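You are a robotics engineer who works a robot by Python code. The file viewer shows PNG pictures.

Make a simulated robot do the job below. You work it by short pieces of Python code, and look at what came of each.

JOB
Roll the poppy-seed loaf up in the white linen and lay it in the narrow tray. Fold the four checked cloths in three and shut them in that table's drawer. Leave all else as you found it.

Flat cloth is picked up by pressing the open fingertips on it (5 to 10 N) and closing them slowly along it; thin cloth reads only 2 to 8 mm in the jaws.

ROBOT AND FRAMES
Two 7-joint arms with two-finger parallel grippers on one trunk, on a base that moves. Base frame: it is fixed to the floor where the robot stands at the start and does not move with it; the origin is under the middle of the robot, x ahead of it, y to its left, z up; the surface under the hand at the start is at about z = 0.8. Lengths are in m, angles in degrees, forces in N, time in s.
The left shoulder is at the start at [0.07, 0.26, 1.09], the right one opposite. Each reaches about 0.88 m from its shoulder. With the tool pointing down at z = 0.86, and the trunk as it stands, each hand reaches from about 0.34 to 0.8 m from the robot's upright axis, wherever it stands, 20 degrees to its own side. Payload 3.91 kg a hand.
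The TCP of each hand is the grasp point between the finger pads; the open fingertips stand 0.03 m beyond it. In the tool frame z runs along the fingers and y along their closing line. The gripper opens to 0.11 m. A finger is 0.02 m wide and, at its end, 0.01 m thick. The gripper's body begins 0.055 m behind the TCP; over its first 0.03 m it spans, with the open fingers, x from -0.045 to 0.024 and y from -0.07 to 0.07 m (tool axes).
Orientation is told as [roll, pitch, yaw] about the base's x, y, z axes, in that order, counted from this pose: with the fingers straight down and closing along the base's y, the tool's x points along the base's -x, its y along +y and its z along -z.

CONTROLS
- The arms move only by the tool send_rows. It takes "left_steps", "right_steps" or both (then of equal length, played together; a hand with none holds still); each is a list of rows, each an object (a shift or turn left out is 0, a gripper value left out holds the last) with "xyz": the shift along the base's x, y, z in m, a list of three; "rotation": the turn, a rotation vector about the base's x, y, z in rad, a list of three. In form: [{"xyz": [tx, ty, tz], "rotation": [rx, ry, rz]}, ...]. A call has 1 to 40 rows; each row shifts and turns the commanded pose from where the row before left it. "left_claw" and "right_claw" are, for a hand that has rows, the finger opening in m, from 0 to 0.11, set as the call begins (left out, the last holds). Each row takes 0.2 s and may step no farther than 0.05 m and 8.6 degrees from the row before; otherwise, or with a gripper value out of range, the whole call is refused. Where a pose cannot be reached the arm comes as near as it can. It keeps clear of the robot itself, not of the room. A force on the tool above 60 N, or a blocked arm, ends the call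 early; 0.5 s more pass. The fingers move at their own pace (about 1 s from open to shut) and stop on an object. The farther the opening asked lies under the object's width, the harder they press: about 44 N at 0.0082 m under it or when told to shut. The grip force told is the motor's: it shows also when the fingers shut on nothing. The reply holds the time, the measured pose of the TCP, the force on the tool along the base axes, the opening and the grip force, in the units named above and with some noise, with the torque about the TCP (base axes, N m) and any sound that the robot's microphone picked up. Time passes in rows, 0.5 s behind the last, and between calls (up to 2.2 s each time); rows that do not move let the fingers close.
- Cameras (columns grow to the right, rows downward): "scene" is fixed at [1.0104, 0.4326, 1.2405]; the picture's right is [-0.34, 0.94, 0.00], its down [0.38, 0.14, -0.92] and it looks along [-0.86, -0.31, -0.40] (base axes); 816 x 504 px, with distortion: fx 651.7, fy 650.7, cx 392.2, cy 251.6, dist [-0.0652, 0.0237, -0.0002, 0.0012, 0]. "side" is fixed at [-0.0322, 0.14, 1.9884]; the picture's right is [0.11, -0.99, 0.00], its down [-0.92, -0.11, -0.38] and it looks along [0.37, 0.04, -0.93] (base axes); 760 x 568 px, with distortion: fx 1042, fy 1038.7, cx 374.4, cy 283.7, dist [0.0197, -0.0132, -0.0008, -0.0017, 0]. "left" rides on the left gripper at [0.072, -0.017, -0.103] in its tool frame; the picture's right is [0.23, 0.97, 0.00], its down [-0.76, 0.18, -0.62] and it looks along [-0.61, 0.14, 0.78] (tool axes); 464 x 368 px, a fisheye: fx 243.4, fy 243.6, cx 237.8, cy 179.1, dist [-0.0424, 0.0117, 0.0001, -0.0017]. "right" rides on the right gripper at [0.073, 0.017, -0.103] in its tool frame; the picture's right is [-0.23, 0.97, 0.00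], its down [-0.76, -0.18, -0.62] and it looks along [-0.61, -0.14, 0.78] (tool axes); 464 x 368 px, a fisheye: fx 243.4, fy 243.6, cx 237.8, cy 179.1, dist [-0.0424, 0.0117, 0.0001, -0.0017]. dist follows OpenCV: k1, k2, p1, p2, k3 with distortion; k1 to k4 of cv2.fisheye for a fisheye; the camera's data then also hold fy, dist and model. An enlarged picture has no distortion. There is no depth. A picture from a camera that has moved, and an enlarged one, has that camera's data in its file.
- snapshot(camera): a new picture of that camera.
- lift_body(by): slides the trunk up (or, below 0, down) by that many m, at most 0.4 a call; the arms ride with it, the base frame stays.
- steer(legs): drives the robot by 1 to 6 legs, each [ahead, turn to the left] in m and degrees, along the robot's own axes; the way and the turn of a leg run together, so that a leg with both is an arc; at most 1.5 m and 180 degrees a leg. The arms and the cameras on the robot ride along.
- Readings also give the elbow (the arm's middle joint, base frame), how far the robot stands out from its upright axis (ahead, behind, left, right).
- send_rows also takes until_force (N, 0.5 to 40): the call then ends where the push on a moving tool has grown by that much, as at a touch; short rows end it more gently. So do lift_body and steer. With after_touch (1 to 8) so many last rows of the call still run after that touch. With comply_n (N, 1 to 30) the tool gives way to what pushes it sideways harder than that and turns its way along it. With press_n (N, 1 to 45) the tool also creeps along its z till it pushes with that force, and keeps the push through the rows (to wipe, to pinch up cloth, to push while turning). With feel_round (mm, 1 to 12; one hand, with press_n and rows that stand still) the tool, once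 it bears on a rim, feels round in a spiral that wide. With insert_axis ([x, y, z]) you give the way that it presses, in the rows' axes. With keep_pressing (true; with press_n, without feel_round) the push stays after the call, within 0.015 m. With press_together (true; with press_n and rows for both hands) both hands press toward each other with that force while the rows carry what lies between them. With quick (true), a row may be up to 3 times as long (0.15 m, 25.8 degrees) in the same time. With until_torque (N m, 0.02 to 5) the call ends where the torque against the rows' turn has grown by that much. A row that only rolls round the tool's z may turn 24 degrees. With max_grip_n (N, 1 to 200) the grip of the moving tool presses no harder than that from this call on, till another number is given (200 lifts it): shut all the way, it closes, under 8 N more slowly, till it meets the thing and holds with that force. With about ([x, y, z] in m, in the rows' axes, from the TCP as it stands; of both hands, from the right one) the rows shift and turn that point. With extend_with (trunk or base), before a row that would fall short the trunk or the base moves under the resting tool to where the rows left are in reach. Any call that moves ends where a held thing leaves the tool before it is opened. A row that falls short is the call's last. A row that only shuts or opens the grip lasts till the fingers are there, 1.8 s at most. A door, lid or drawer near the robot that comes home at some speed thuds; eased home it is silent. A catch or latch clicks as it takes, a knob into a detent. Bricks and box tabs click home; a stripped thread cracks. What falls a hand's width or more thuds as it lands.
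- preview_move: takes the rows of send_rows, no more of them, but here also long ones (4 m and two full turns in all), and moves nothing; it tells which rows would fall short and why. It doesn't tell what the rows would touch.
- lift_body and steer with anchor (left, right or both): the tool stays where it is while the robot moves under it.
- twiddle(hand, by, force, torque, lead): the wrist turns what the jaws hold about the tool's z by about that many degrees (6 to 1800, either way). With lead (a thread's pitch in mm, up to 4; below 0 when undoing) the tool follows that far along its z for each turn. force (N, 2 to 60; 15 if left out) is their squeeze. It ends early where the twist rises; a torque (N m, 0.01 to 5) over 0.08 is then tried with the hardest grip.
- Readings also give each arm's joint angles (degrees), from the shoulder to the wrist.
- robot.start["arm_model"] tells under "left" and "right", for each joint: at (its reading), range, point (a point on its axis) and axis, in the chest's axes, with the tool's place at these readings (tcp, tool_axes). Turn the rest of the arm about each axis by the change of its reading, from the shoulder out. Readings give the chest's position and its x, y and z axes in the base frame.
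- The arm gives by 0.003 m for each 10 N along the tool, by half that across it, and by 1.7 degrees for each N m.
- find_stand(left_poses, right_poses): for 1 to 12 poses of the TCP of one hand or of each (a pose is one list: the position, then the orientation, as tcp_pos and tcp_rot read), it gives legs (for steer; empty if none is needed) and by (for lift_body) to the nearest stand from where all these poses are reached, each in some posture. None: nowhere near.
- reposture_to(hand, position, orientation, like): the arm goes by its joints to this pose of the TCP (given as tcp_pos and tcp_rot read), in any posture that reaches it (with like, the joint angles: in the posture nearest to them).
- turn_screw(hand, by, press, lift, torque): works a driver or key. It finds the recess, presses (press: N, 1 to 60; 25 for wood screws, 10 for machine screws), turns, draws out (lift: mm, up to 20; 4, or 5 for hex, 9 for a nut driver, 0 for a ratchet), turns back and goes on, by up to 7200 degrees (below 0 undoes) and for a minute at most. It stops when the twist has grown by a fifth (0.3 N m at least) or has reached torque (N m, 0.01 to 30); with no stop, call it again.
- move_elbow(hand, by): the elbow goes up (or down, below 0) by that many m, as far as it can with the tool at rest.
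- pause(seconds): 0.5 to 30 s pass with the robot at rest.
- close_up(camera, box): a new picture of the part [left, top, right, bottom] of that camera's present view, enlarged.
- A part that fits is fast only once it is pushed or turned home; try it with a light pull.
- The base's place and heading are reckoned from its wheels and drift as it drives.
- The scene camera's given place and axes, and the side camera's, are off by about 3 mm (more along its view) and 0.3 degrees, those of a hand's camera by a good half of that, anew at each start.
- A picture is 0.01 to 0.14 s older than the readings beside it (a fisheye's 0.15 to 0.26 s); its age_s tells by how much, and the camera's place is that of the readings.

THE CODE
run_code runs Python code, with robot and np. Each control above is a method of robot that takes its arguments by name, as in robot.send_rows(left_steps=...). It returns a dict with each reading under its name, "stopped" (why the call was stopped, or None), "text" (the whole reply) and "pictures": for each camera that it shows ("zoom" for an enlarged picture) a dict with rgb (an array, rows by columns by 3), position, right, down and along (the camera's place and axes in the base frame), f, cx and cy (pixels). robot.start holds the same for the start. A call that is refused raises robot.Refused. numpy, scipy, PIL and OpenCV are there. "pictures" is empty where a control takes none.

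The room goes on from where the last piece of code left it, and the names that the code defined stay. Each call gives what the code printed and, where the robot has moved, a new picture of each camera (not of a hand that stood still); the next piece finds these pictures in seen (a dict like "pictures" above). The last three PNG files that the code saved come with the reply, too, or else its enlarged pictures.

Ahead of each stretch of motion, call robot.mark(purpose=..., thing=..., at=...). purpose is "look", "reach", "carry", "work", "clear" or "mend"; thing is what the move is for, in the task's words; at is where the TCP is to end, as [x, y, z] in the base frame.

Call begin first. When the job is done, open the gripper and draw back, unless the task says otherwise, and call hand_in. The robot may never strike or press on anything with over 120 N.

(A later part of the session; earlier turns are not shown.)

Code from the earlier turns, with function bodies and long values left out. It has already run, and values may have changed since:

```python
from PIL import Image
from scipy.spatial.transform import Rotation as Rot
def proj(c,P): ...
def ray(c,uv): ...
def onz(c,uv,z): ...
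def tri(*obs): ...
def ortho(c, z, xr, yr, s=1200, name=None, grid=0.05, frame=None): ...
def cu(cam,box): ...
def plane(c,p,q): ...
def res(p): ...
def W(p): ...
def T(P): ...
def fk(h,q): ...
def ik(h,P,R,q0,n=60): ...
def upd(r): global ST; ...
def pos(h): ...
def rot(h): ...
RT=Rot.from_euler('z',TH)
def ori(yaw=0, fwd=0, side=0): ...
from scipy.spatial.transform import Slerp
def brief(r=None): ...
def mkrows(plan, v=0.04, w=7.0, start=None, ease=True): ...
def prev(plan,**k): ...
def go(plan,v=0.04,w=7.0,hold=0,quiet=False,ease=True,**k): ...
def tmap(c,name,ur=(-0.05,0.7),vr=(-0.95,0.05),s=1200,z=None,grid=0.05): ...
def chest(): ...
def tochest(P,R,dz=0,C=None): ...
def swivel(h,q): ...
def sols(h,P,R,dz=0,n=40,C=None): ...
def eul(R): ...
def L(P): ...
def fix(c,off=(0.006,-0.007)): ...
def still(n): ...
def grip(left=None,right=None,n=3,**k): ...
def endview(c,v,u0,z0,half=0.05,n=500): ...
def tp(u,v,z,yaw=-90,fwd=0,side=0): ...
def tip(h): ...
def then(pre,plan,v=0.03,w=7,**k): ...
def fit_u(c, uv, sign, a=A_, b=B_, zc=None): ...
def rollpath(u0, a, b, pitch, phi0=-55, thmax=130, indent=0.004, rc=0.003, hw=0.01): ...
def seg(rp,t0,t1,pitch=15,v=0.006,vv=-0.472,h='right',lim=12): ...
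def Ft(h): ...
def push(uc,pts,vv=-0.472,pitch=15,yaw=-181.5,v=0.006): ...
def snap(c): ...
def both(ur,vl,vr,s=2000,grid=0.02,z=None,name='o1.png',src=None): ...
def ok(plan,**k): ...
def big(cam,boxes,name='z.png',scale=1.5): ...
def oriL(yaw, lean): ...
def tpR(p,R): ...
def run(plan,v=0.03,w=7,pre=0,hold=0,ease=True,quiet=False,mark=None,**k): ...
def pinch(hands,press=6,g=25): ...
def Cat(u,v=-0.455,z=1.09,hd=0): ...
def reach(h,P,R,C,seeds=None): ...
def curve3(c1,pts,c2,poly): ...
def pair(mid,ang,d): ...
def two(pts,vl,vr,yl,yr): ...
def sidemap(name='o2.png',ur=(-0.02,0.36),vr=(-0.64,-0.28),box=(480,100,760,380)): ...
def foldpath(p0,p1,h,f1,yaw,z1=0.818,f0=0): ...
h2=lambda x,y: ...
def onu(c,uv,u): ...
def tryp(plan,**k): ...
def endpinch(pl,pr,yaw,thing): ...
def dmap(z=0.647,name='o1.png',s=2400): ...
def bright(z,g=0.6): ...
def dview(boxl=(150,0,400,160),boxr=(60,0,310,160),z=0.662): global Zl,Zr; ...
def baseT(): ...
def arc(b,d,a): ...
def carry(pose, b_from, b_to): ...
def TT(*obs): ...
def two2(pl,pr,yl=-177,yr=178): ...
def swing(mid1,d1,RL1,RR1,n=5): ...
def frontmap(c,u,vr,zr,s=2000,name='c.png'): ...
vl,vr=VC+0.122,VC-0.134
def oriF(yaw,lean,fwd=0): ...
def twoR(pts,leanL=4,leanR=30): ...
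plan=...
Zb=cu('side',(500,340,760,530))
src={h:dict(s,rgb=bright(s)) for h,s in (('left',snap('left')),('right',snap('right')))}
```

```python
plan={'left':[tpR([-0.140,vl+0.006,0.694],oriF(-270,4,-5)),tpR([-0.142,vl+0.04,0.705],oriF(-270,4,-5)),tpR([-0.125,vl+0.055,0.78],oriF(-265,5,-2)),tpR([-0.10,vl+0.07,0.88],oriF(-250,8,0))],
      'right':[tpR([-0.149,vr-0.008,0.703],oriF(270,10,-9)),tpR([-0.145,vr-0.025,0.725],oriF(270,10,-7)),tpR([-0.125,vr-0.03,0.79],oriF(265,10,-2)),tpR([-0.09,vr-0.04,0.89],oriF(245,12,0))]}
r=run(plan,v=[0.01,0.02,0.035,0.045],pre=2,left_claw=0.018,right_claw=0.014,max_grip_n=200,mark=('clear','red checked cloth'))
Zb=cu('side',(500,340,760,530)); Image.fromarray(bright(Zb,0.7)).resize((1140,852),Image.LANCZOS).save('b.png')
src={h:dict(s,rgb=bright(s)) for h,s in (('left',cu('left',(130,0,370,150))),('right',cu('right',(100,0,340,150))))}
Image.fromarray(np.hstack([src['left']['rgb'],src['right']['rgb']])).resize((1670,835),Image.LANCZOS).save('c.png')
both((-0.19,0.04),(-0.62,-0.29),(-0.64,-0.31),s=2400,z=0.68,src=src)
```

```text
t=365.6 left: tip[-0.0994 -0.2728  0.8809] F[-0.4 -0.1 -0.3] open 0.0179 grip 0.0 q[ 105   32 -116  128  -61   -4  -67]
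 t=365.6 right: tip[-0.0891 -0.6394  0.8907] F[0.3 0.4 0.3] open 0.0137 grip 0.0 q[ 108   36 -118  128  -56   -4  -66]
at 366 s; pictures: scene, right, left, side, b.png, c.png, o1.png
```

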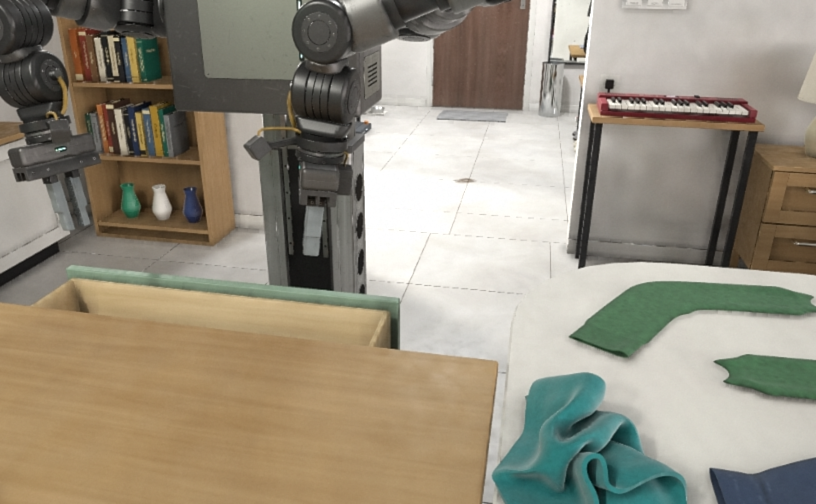

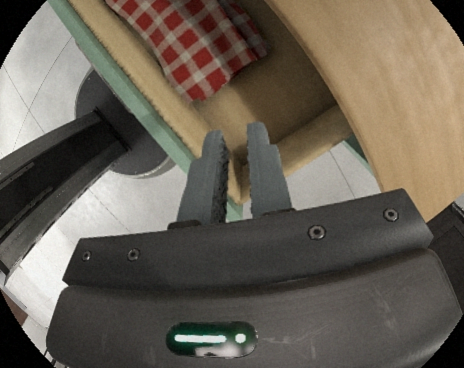

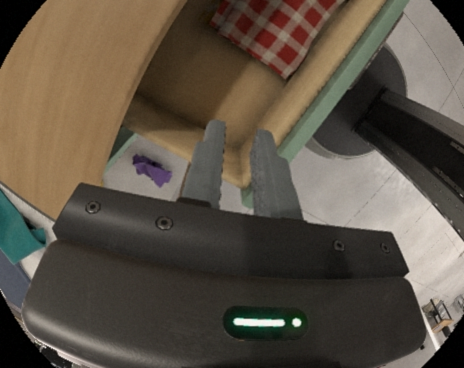

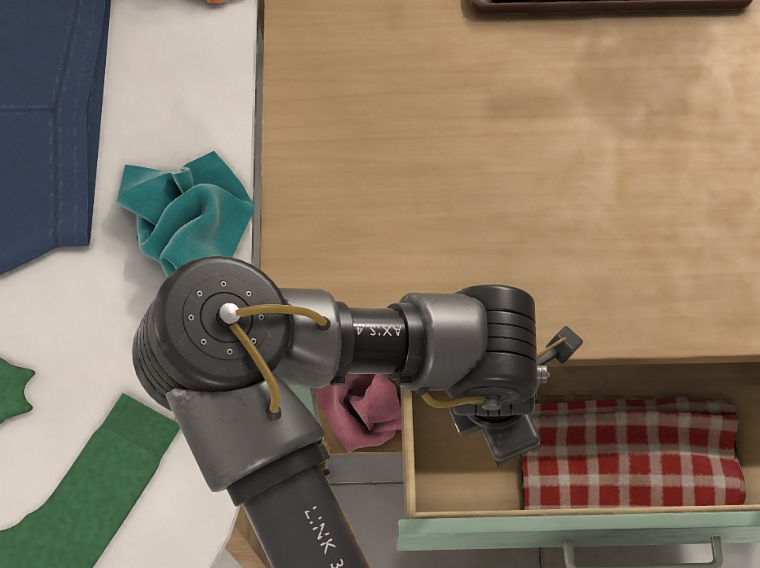

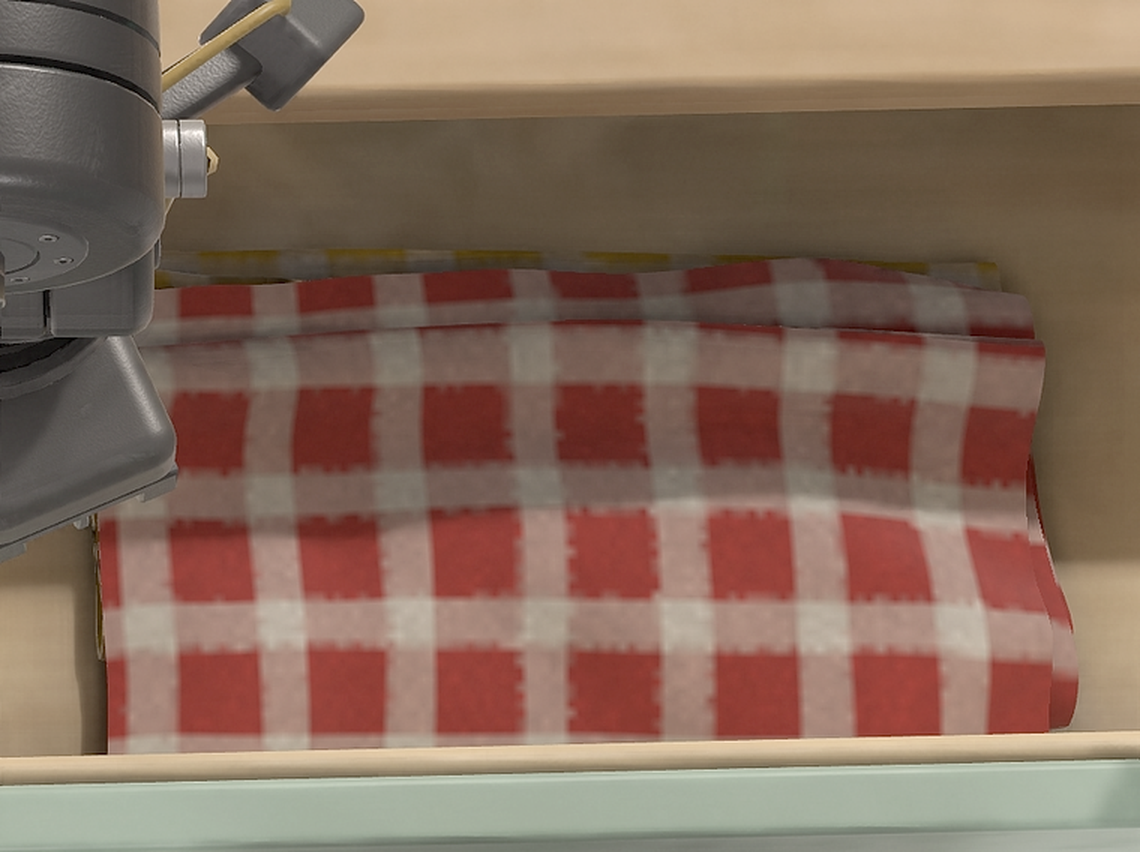

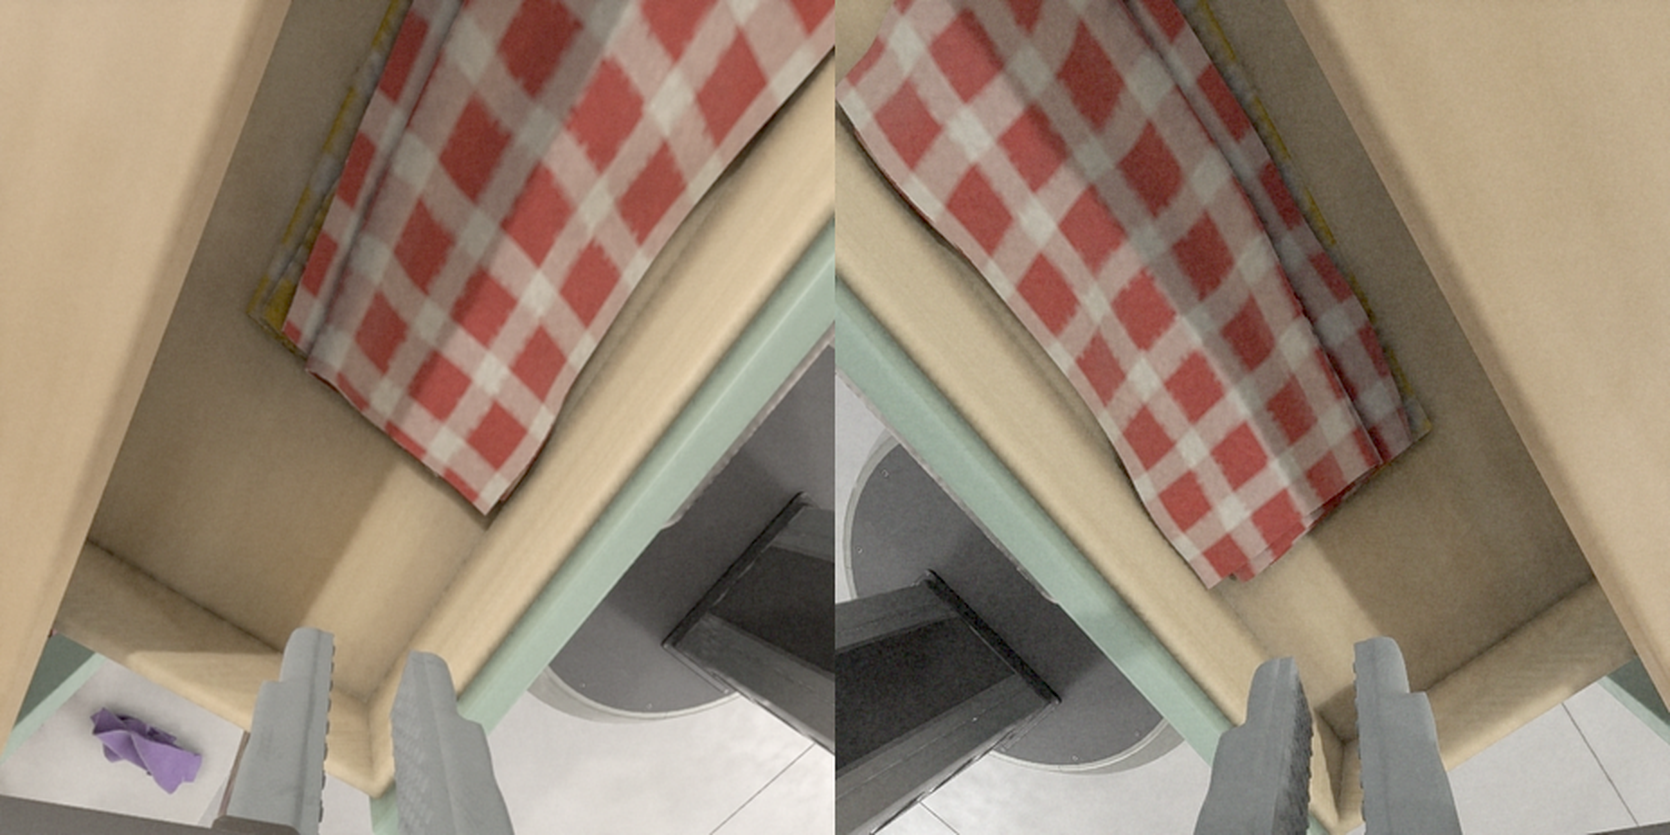

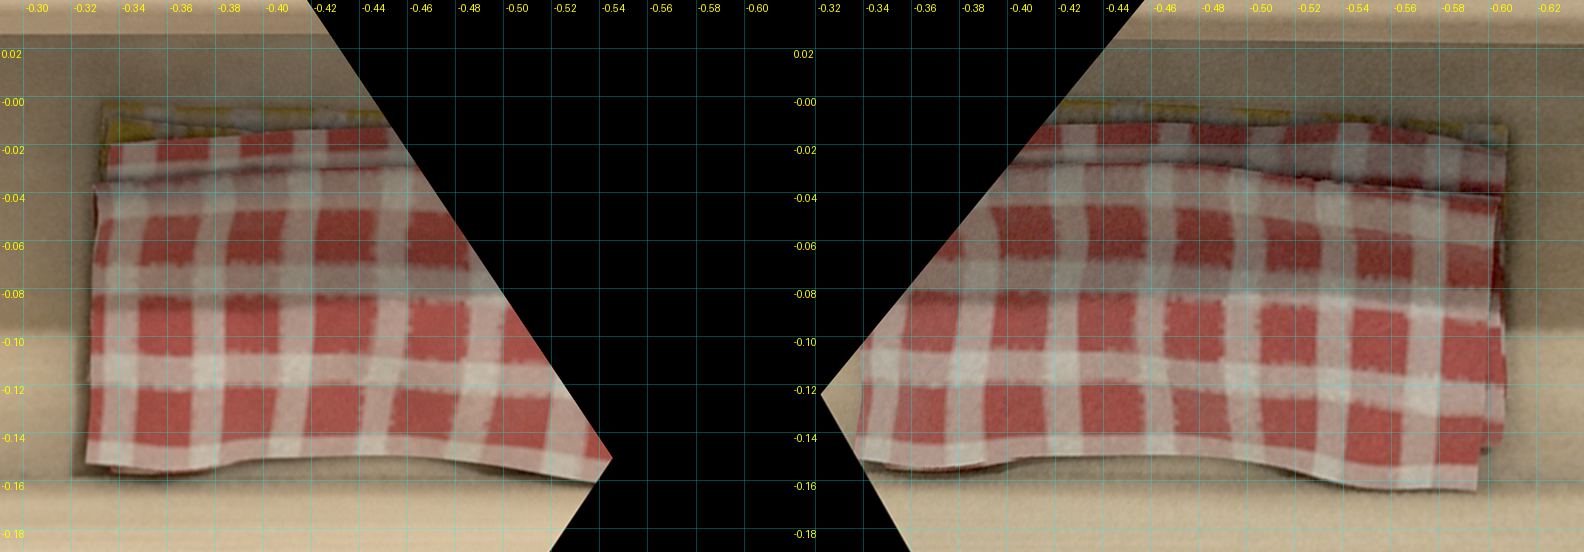

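```python
b0=baseT(); b1=arc(b0,0.19,0); print(b0,b1)
PR=carry(tp(0.335,-0.75,0.915,185,22),b1,b0)
plan={'right':[tp(0.02,-0.69,0.915,215,10),PR],'left':[tpR([-0.06,-0.23,0.96],oriL(-242,25)),tpR([-0.02,-0.19,1.04],oriL(-235,45))]}
r=run(plan,v=0.04,w=8,left_claw=0.03,right_claw=0.04,mark=('reach','blue checked cloth'))
if r:
    robot.mark(purpose='reach',thing='blue checked cloth',at=L(tp(0.335,-0.75,0.915,185,22)[0]))
    upd(robot.steer(legs=[[0.19,0]])); brief()
Zr=cu('right',(130,0,420,200)); Image.fromarray(Zr['rgb']).resize((1100,1100),Image.LANCZOS).save('a.png')
tmap(Zr,'b.png',(0.20,0.44),(-0.95,-0.66),4000,z=0.81,grid=0.02)
```

```text
(np.float64(-0.5251855171019334), np.float64(-0.45170709826875083), np.float64(0.09999999999999964)) (np.float64(-0.33518580648840873), np.float64(-0.45137548587923015), np.float64(0.09999999999999964))
 t=367.8 right: tip[ 0.1448 -0.7506  0.9145] F[ 0.6 -0.4 -0.1] open 0.0397 grip 0.1 q[ 105   34 -118   87  -58   -4  -42]
 t=367.8 left: tip[-0.0208 -0.1904  1.0398] F[-2.4 -0.7  0.8] open 0.0299 grip 0.0 q[ 113   70 -106  127  -44    6  -82]
t=369.8 stopped=None
 left: T[ 0.1607 -0.1733  1.0599] rot[0.0, 44.9, 133.0] F[-1.9, -1.0, 0.5] open 0.0299 grip 0.0 q[113.2, 69.4, -106.2, 126.5, -44.5, 6.1, -82.4] elb[-0.111  0.153  1.245]
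 right: T[ 0.3247 -0.7511  0.9414] rot[2.2, 21.7, -166.3] F[0.7, -0.1, 0.1] open 0.0397 grip 0.0 q[105.0, 33.7, -118.5, 87.3, -57.5, -4.3, -41.5] elb[ 0.057 -0.899  1.26 ]
 base T[-0.3323 -0.4486] hd -0.2 chest z 1.1891
at 370 s; pictures: scene, right, left, side, a.png, b.png
```

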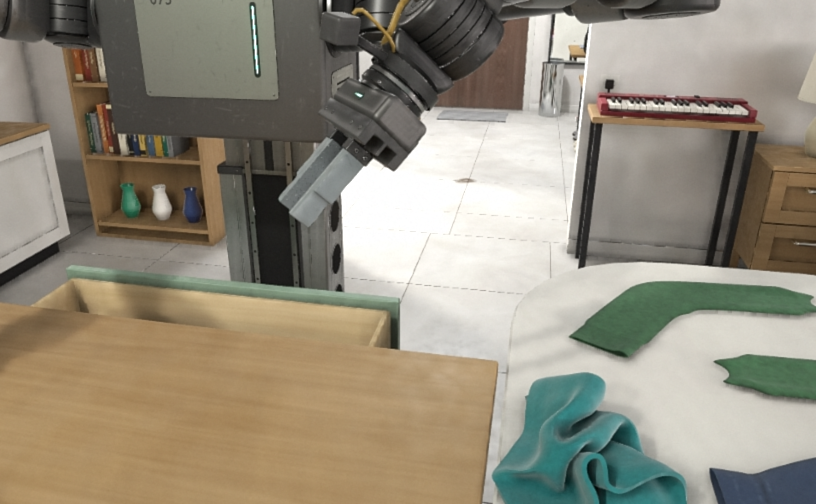

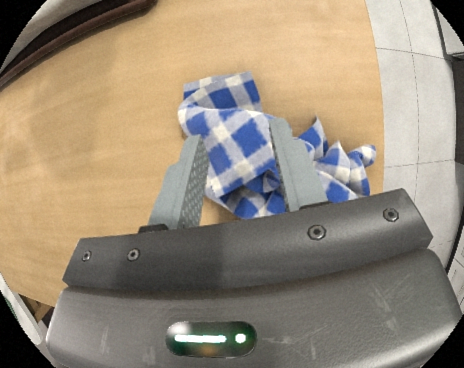

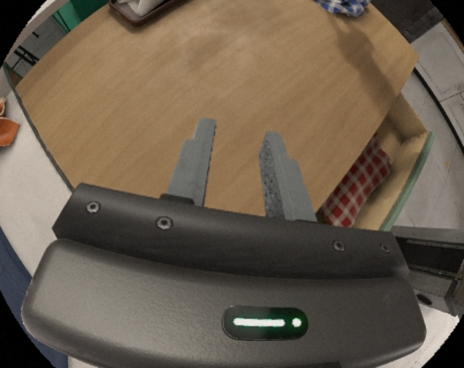

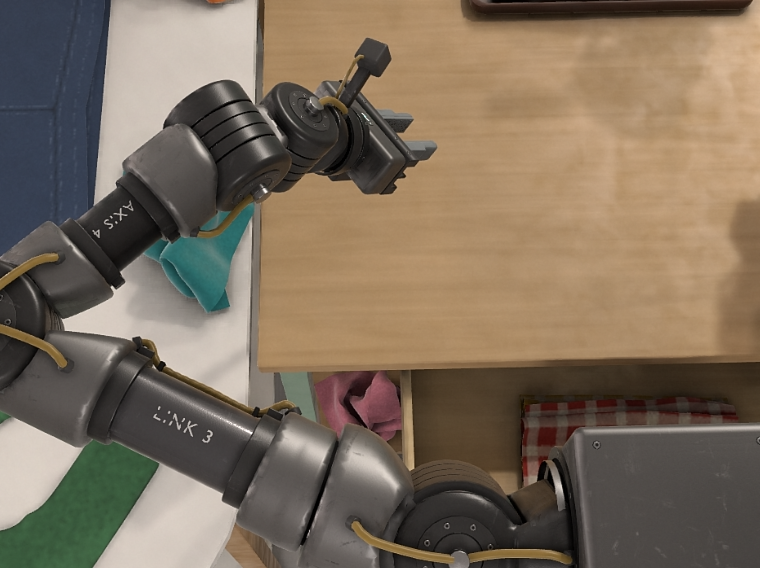

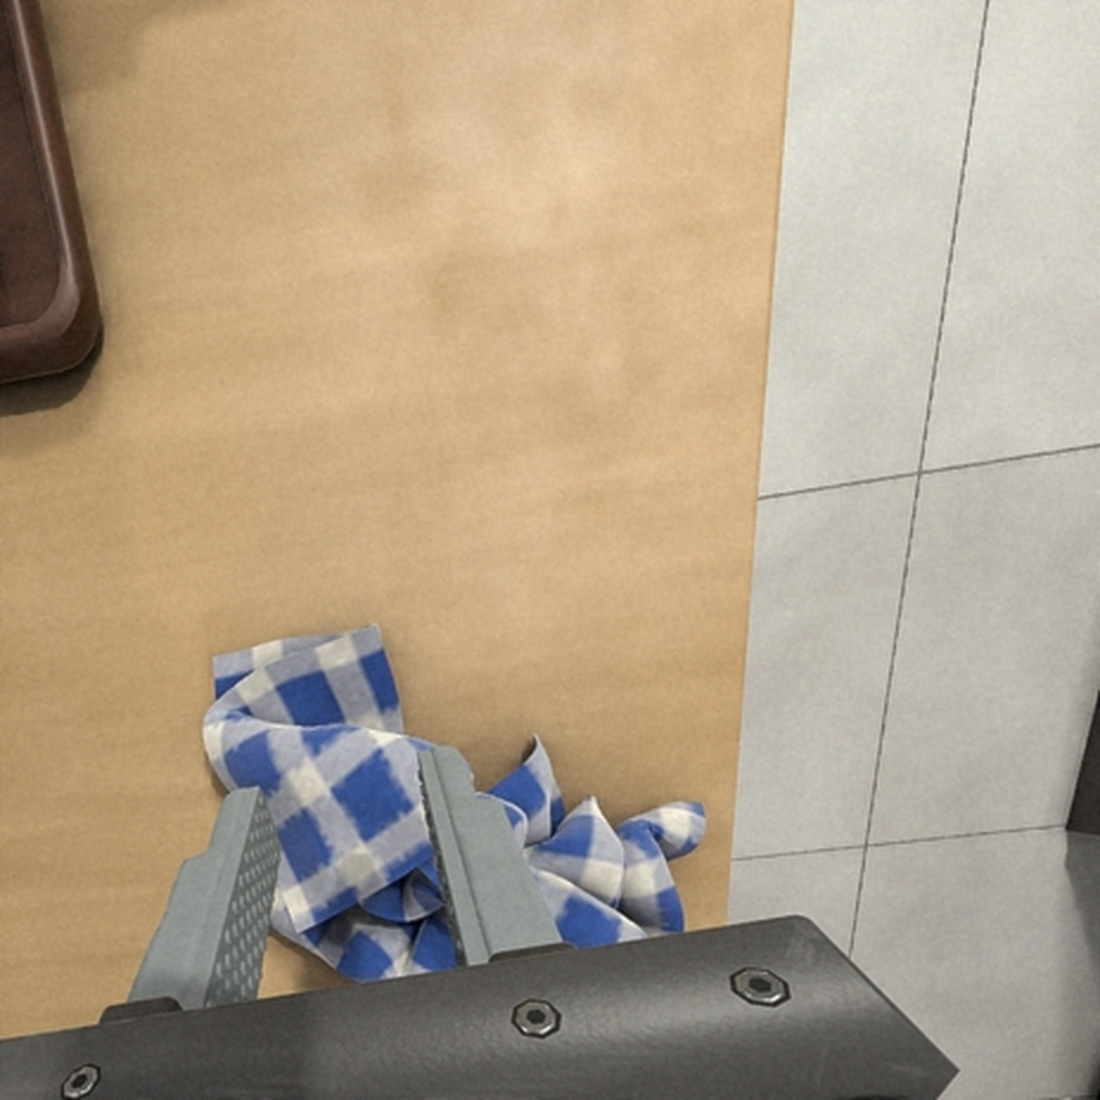

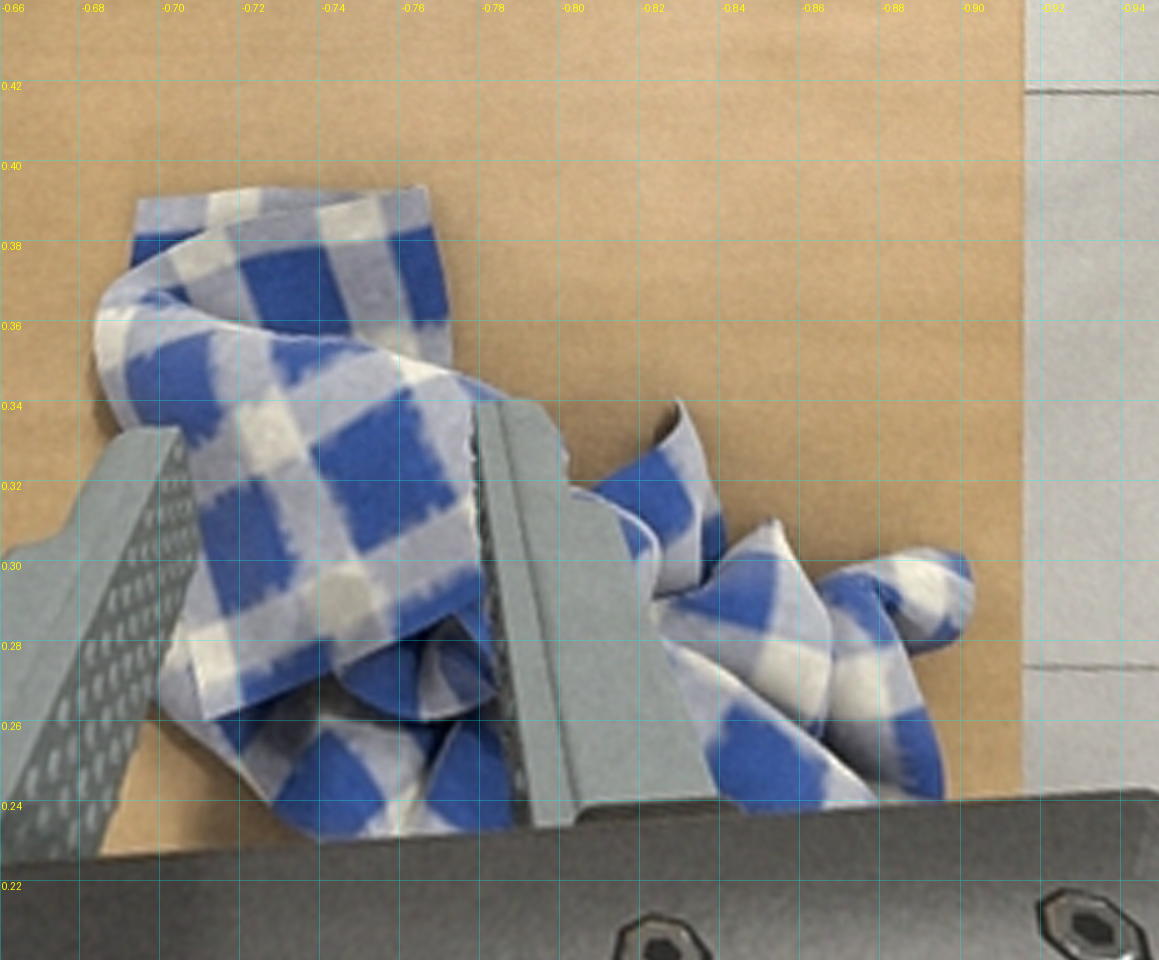

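```python
Zr=cu('right',(165,90,295,220)); Zl=cu('left',(305,0,380,40))
Image.fromarray(Zr['rgb']).resize((1000,1000),Image.LANCZOS).save('a.png'); Image.fromarray(bright(Zl,0.7)).resize((1000,1000),Image.LANCZOS).save('b.png')
print(T(Zr['position']),T(Zl['position']))
pics=[(k,T(v['position']).round(2).tolist()) for k,v in globals().items() if isinstance(v,dict) and 'rgb' in v and 'position' in v and v['rgb'].shape[0]<500]
for k,p in pics:
    c=globals()[k]; uv=proj(c,W([0.27,-0.71,0.83]))
    if 0<uv[0]<c['rgb'].shape[1] and 0<uv[1]<c['rgb'].shape[0]: print(k,p,uv)
```

```text
[ 0.3543 -0.7609  1.0646] [ 0.1625 -0.1464  1.1847]
Zl [0.16, -0.15, 1.18] [197.1287 171.4444]
Zl2 [-0.03, -0.03, 1.07] [444.9131 123.0535]
Zr [0.35, -0.76, 1.06] [173.1454 376.4906]
at 370 s; pictures: a.png, b.png
```

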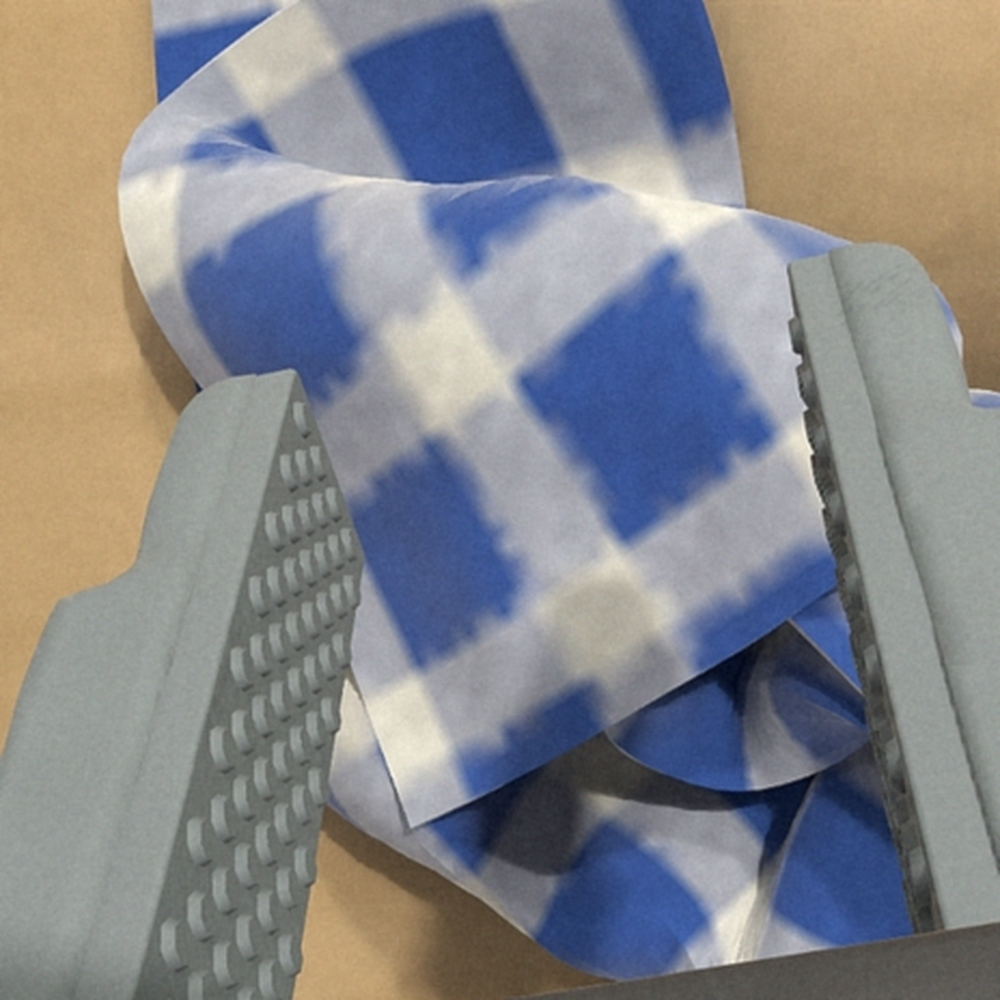

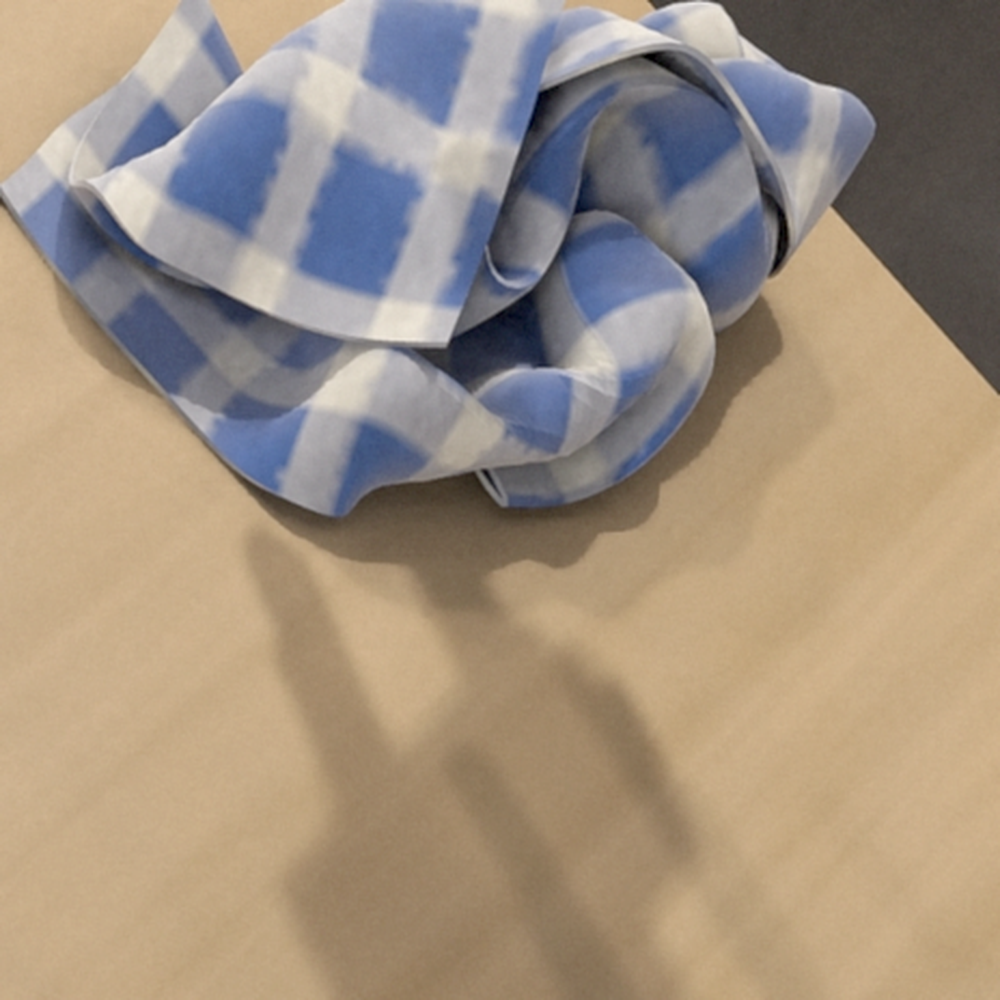

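```python
k=0.464
pts={'corner':((411,828),(448,348)),'x near':((402,728),(405,320)),'x long':((600,618),(465,160)),'x centre':((447,357),(322,95)),'x short far':((150,225),(130,200)),'hump':((345,700),(370,378)),'loop':((608,735),(497,285)),'low x':((775,905),(620,330)),'long edge':((790,620),(540,80)),'bottom bulge':((332,800),(345,515))}
PB={}
for n,(a,b) in pts.items():
    PB[n],e=TT((Zr,(a[0]*k,a[1]*k)),(Zl,(b[0]*k,b[1]*k))); print(n,PB[n],e)
C1=Cat(*baseT()[:2],1.19,baseT()[2])
```

```text
corner [ 0.2687 -0.7156  0.8333] [0.0006, 0.0006]
x near [ 0.2825 -0.7162  0.8301] [0.0003, 0.0003]
x long [ 0.2985 -0.7471  0.8415] [0.0005, 0.0005]
x centre [ 0.335  -0.7315  0.8385] [0.0007, 0.0007]
x short far [ 0.3556 -0.691   0.8203] [0.0002, 0.0002]
hump [ 0.2825 -0.7074  0.8211] [0.0023, 0.0023]
loop [ 0.2756 -0.7462  0.8294] [0.002, 0.002]
low x [ 0.2458 -0.7676  0.8286] [0.0023, 0.0023]
long edge [ 0.2979 -0.7716  0.8485] [0.0013, 0.0013]
bottom bulge [ 0.2633 -0.6979  0.8036] [0.0001, 0.0001]
at 370 s; pictures: none, as the robot has not moved
```

```python
def oriA(az,fwd,yaw): return RT*Rot.from_euler('z',az,degrees=True)*Rot.from_euler('y',-fwd,degrees=True)*Rot.from_euler('z',yaw,degrees=True)
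sd=[[105,10,-115,100,-65,10,0],[90,20,-120,135,-50,-20,60],[100,40,-120,110,-40,-20,-100],[100,40,-120,110,-60,-20,80]]
for yaw in (90,270):
  for az in (-23,-10):
    for f in (45,52):
        print(yaw,az,f,reach('right',*tpR([0.30,-0.728,0.836],oriA(az,f,yaw)),C1,sd))
for yaw in (90,270):
  for az,f in ((0,45),(20,45),(45,45),(90,40)):
    print('high',yaw,az,f,reach('right',*tpR([0.22,-0.46,1.26],oriA(az,f,yaw-az if az==90 else yaw)),C1,sd),reach('right',*tpR([0.22,-0.46,1.26],oriA(az,f,yaw-az)),C1,sd))
```

```text
90 -23 45 (np.float64(12.0), array([  88.,   27., -115.,  101.,  -72.,  -51.,   99.]))
90 -23 52 (np.float64(11.5), array([  91.,   21., -125.,  102.,  -73.,  -56.,  111.]))
90 -10 45 (np.float64(30.6), array([  86.,   37., -111.,  106.,  -53.,  -53.,   69.]))
90 -10 52 (np.float64(35.7), array([  81.,   40., -109.,  108.,  -45.,  -64.,   60.]))
270 -23 45 (np.float64(11.9), array([  99.,   19., -135.,  103.,  -60.,  -44.,  -72.]))
270 -23 52 (np.float64(11.9), array([  96.,   17., -135.,  103.,  -67.,  -53.,  -64.]))
270 -10 45 (np.float64(12.2), array([  99.,   29., -135.,  107.,  -42.,  -48.,  -99.]))
270 -10 52 (np.float64(11.8), array([  96.,   29., -135.,  109.,  -40.,  -59., -101.]))
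high 90 0 45 (np.float64(11.9), array([ 147.,    1., -106.,  100.,  -72.,    9.,   99.])) (np.float64(11.9), array([ 147.,    1., -106.,  100.,  -72.,    9.,   99.]))
high 90 20 45 (np.float64(12.0), array([137.,  13., -94., 105., -72.,   2.,  79.])) (np.float64(12.0), array([137.,  13., -94., 105., -72.,   2.,  99.]))
high 90 45 45 (np.float64(18.8), array([127.,  23., -85., 104., -65.,   7.,  48.])) (np.float64(13.6), array([123.,  23., -79., 104., -70.,   5.,  92.]))
high 90 90 40 (np.float64(12.0), array([120.,  19., -82.,  76., -72.,  41.,  77.])) (np.float64(12.0), array([120.,  19., -82.,  76., -72.,  41.,  77.]))
high 270 0 45 (np.float64(14.7), array([ 149.,    1., -109.,  101.,  -69.,   10.,  -80.])) (np.float64(14.7), array([ 149.,    1., -109.,  101.,  -69.,   10.,  -80.]))
high 270 20 45 (np.float64(15.2), array([ 139.,   13.,  -97.,  106.,  -69.,    3., -101.])) (np.float64(16.3), array([140.,  13., -98., 106., -68.,   4., -80.]))
high 270 45 45 (np.float64(16.6), array([ 126.,   23.,  -83.,  104.,  -67.,    6., -132.])) (np.float64(18.2), array([127.,  23., -84., 104., -66.,   7., -87.]))
high 270 90 40 (np.float64(33.7), array([ 129.,   21., -101.,   81.,  -50.,   49.,  -92.])) (np.float64(33.7), array([ 129.,   21., -101.,   81.,  -50.,   49.,  -92.]))
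at 370 s; pictures: none, as the robot has not moved
```

```python
AZ,FW=-18,47; RB=oriA(AZ,FW,270); hh=np.array([np.cos(np.radians(AZ)),np.sin(np.radians(AZ)),0]); nn=hh*np.cos(np.radians(FW))+np.array([0,0,np.sin(np.radians(FW))])
low=lambda p,o=0.03: np.array(p)+o/2*nn
Rm=Slerp([0,1],Rot.concatenate([rot('right'),RB]))(0.7)
plan={'right':[tpR([0.265,-0.72,0.895],Rm),tpR(low([0.254,-0.7135,0.831]),RB)]}
r=run(plan,v=0.025,w=7,right_claw=0.03,mark=('reach','blue checked cloth'))
Zr=cu('right',(160,50,330,210)); Zl=cu('left',(305,0,380,50))
Image.fromarray(Zr['rgb']).resize((1000,1000),Image.LANCZOS).save('a.png'); Image.fromarray(bright(Zl,0.7)).resize((1000,1000),Image.LANCZOS).save('b.png')
```

```text
t=372.6 right: tip[ 0.263  -0.7172  0.8427] F[ 0.6 -0.4 -0.1] open 0.0298 grip 0.0 q[  97   21 -131  112  -69  -52  -67]
at 373 s; pictures: scene, right, side, a.png, b.png
```

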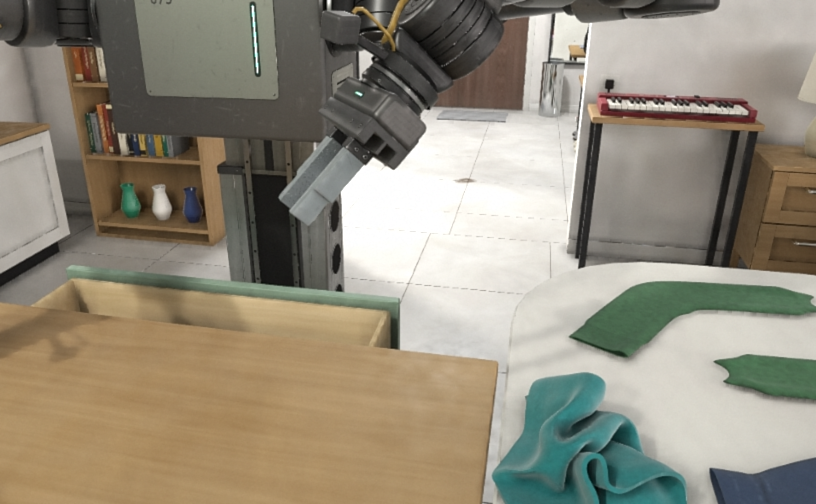

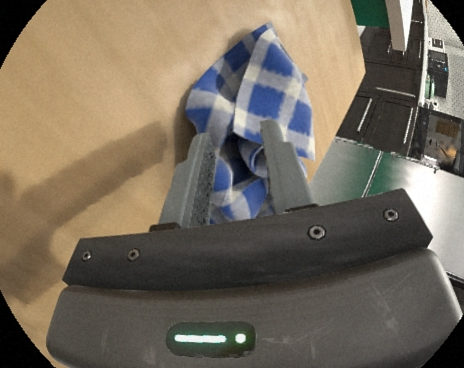

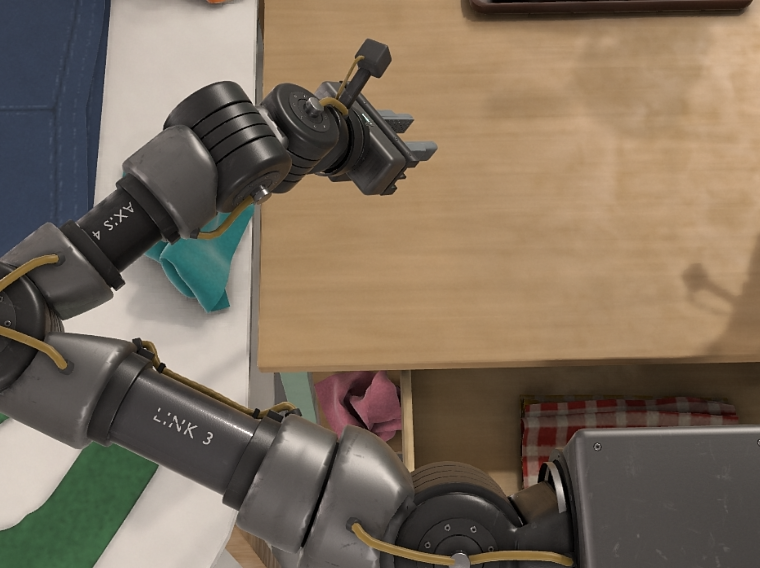

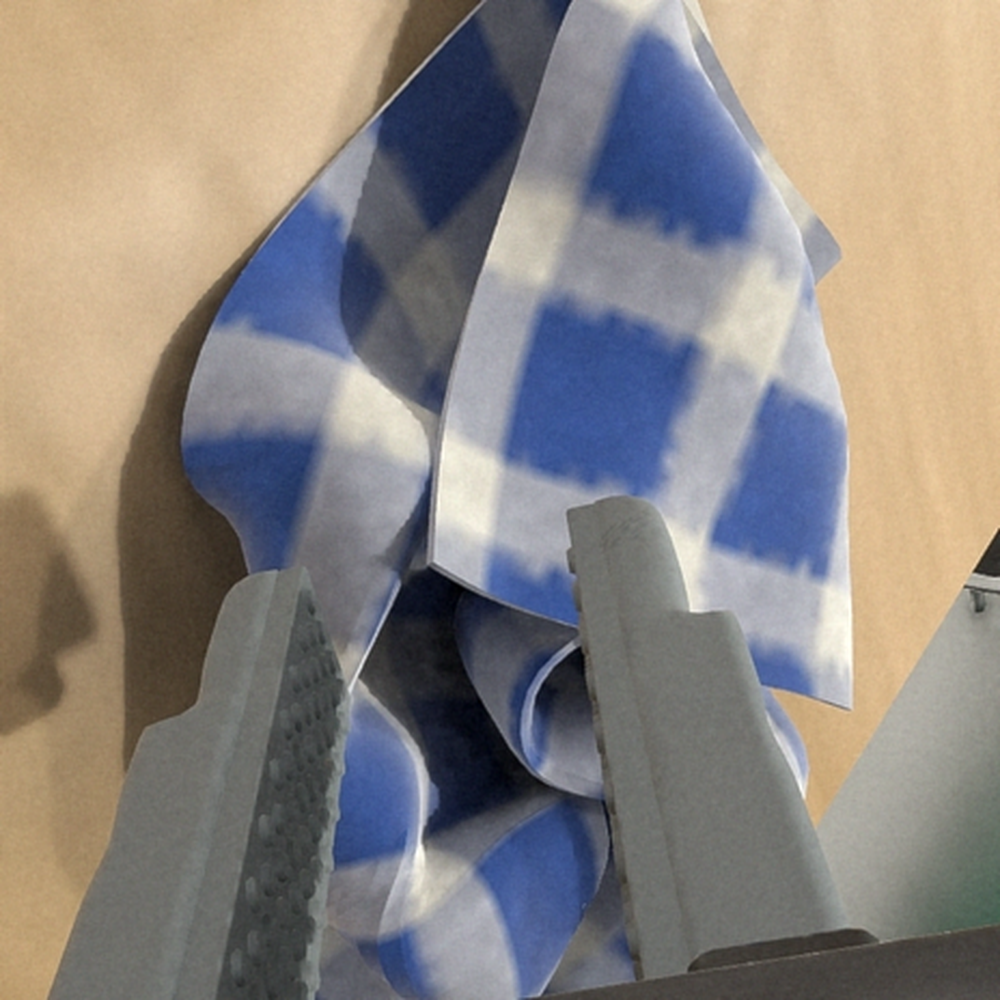

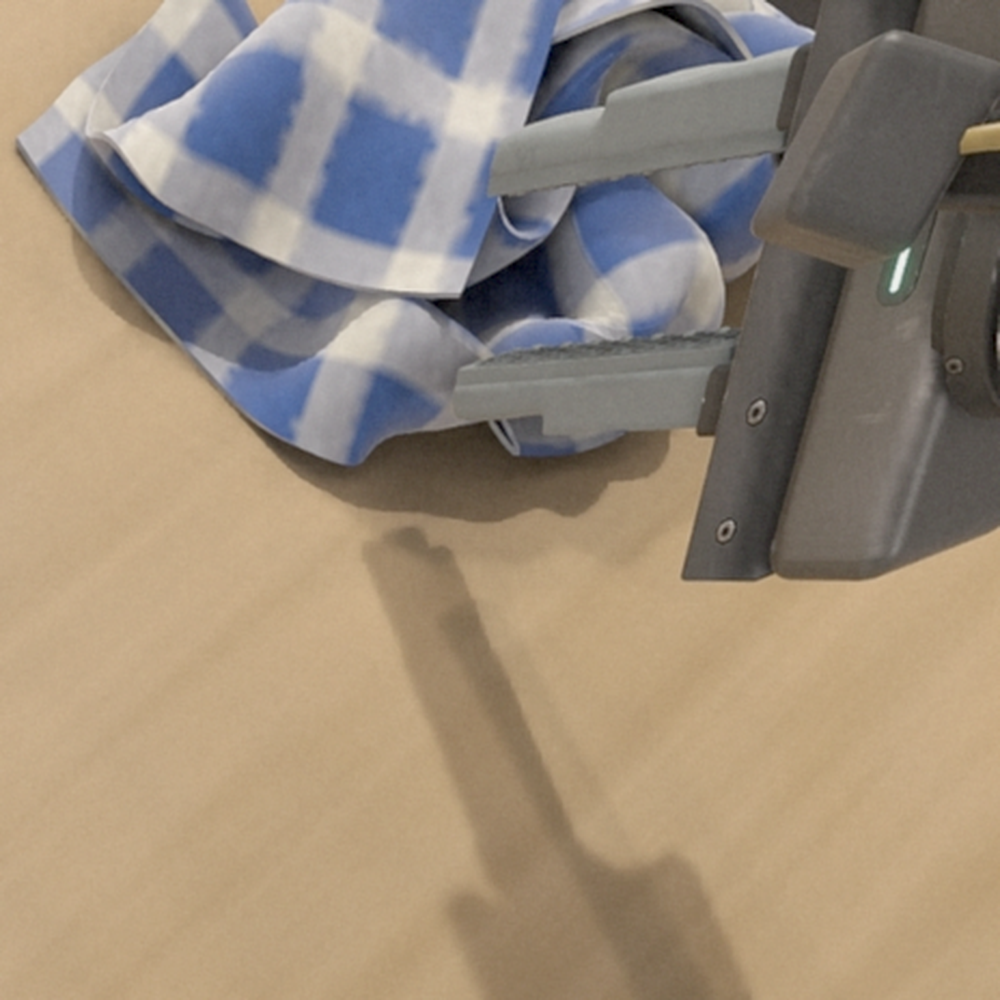

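```python
k=0.464
for n in ('corner','x near','x long','loop','hump'): print(n,(proj(Zr,W(PB[n]))/k).round(0))
for n,(a,b) in {'corner':((430,566),(458,298)),'x near':((470,495),(420,272)),'hump x':((365,420),(370,335)),'hump top':((428,455),(425,303)),'rim':((350,685),(490,357)),'loop':((530,765),(520,238))}.items():
    print(n,TT((Zr,(a[0]*k,a[1]*k)),(Zl,(b[0]*k,b[1]*k))))
```

```text
corner [426. 544.]
x near [469. 470.]
x long [666. 555.]
loop [521. 648.]
hump [394. 413.]
corner (array([ 0.2685, -0.72  ,  0.8314]), [0.0001, 0.0001])
x near (array([ 0.2807, -0.7192,  0.8298]), [0.0002, 0.0002])
hump x (array([ 0.279 , -0.7052,  0.821 ]), [0.0008, 0.0008])
hump top (array([ 0.2723, -0.7033,  0.8369]), [0.0011, 0.0011])
rim (array([ 0.2539, -0.7318,  0.8203]), [0.0005, 0.0005])
loop (array([ 0.277 , -0.7907,  0.8074]), [0.0006, 0.0006])
at 373 s; pictures: none, as the robot has not moved
```

```python
r=run({'right':[tpR(low([0.264,-0.721,0.8235]),RB),tpR(low([0.290,-0.729,0.8235]),RB)]},v=0.007,mark=('reach','blue checked cloth'))
Zr=cu('right',(160,50,330,210)); Zl=cu('left',(305,0,380,50))
Image.fromarray(Zr['rgb']).resize((1000,1000),Image.LANCZOS).save('a.png'); Image.fromarray(bright(Zl,0.7)).resize((1000,1000),Image.LANCZOS).save('b.png')
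```

```text
t=374.5 right: tip[ 0.2996 -0.731   0.8347] F[ 0.4 -0.5 -0.1] open 0.0298 grip 0.0 q[  92   28 -123  104  -61  -52  -86]
at 374 s; pictures: scene, right, side, a.png, b.png
```

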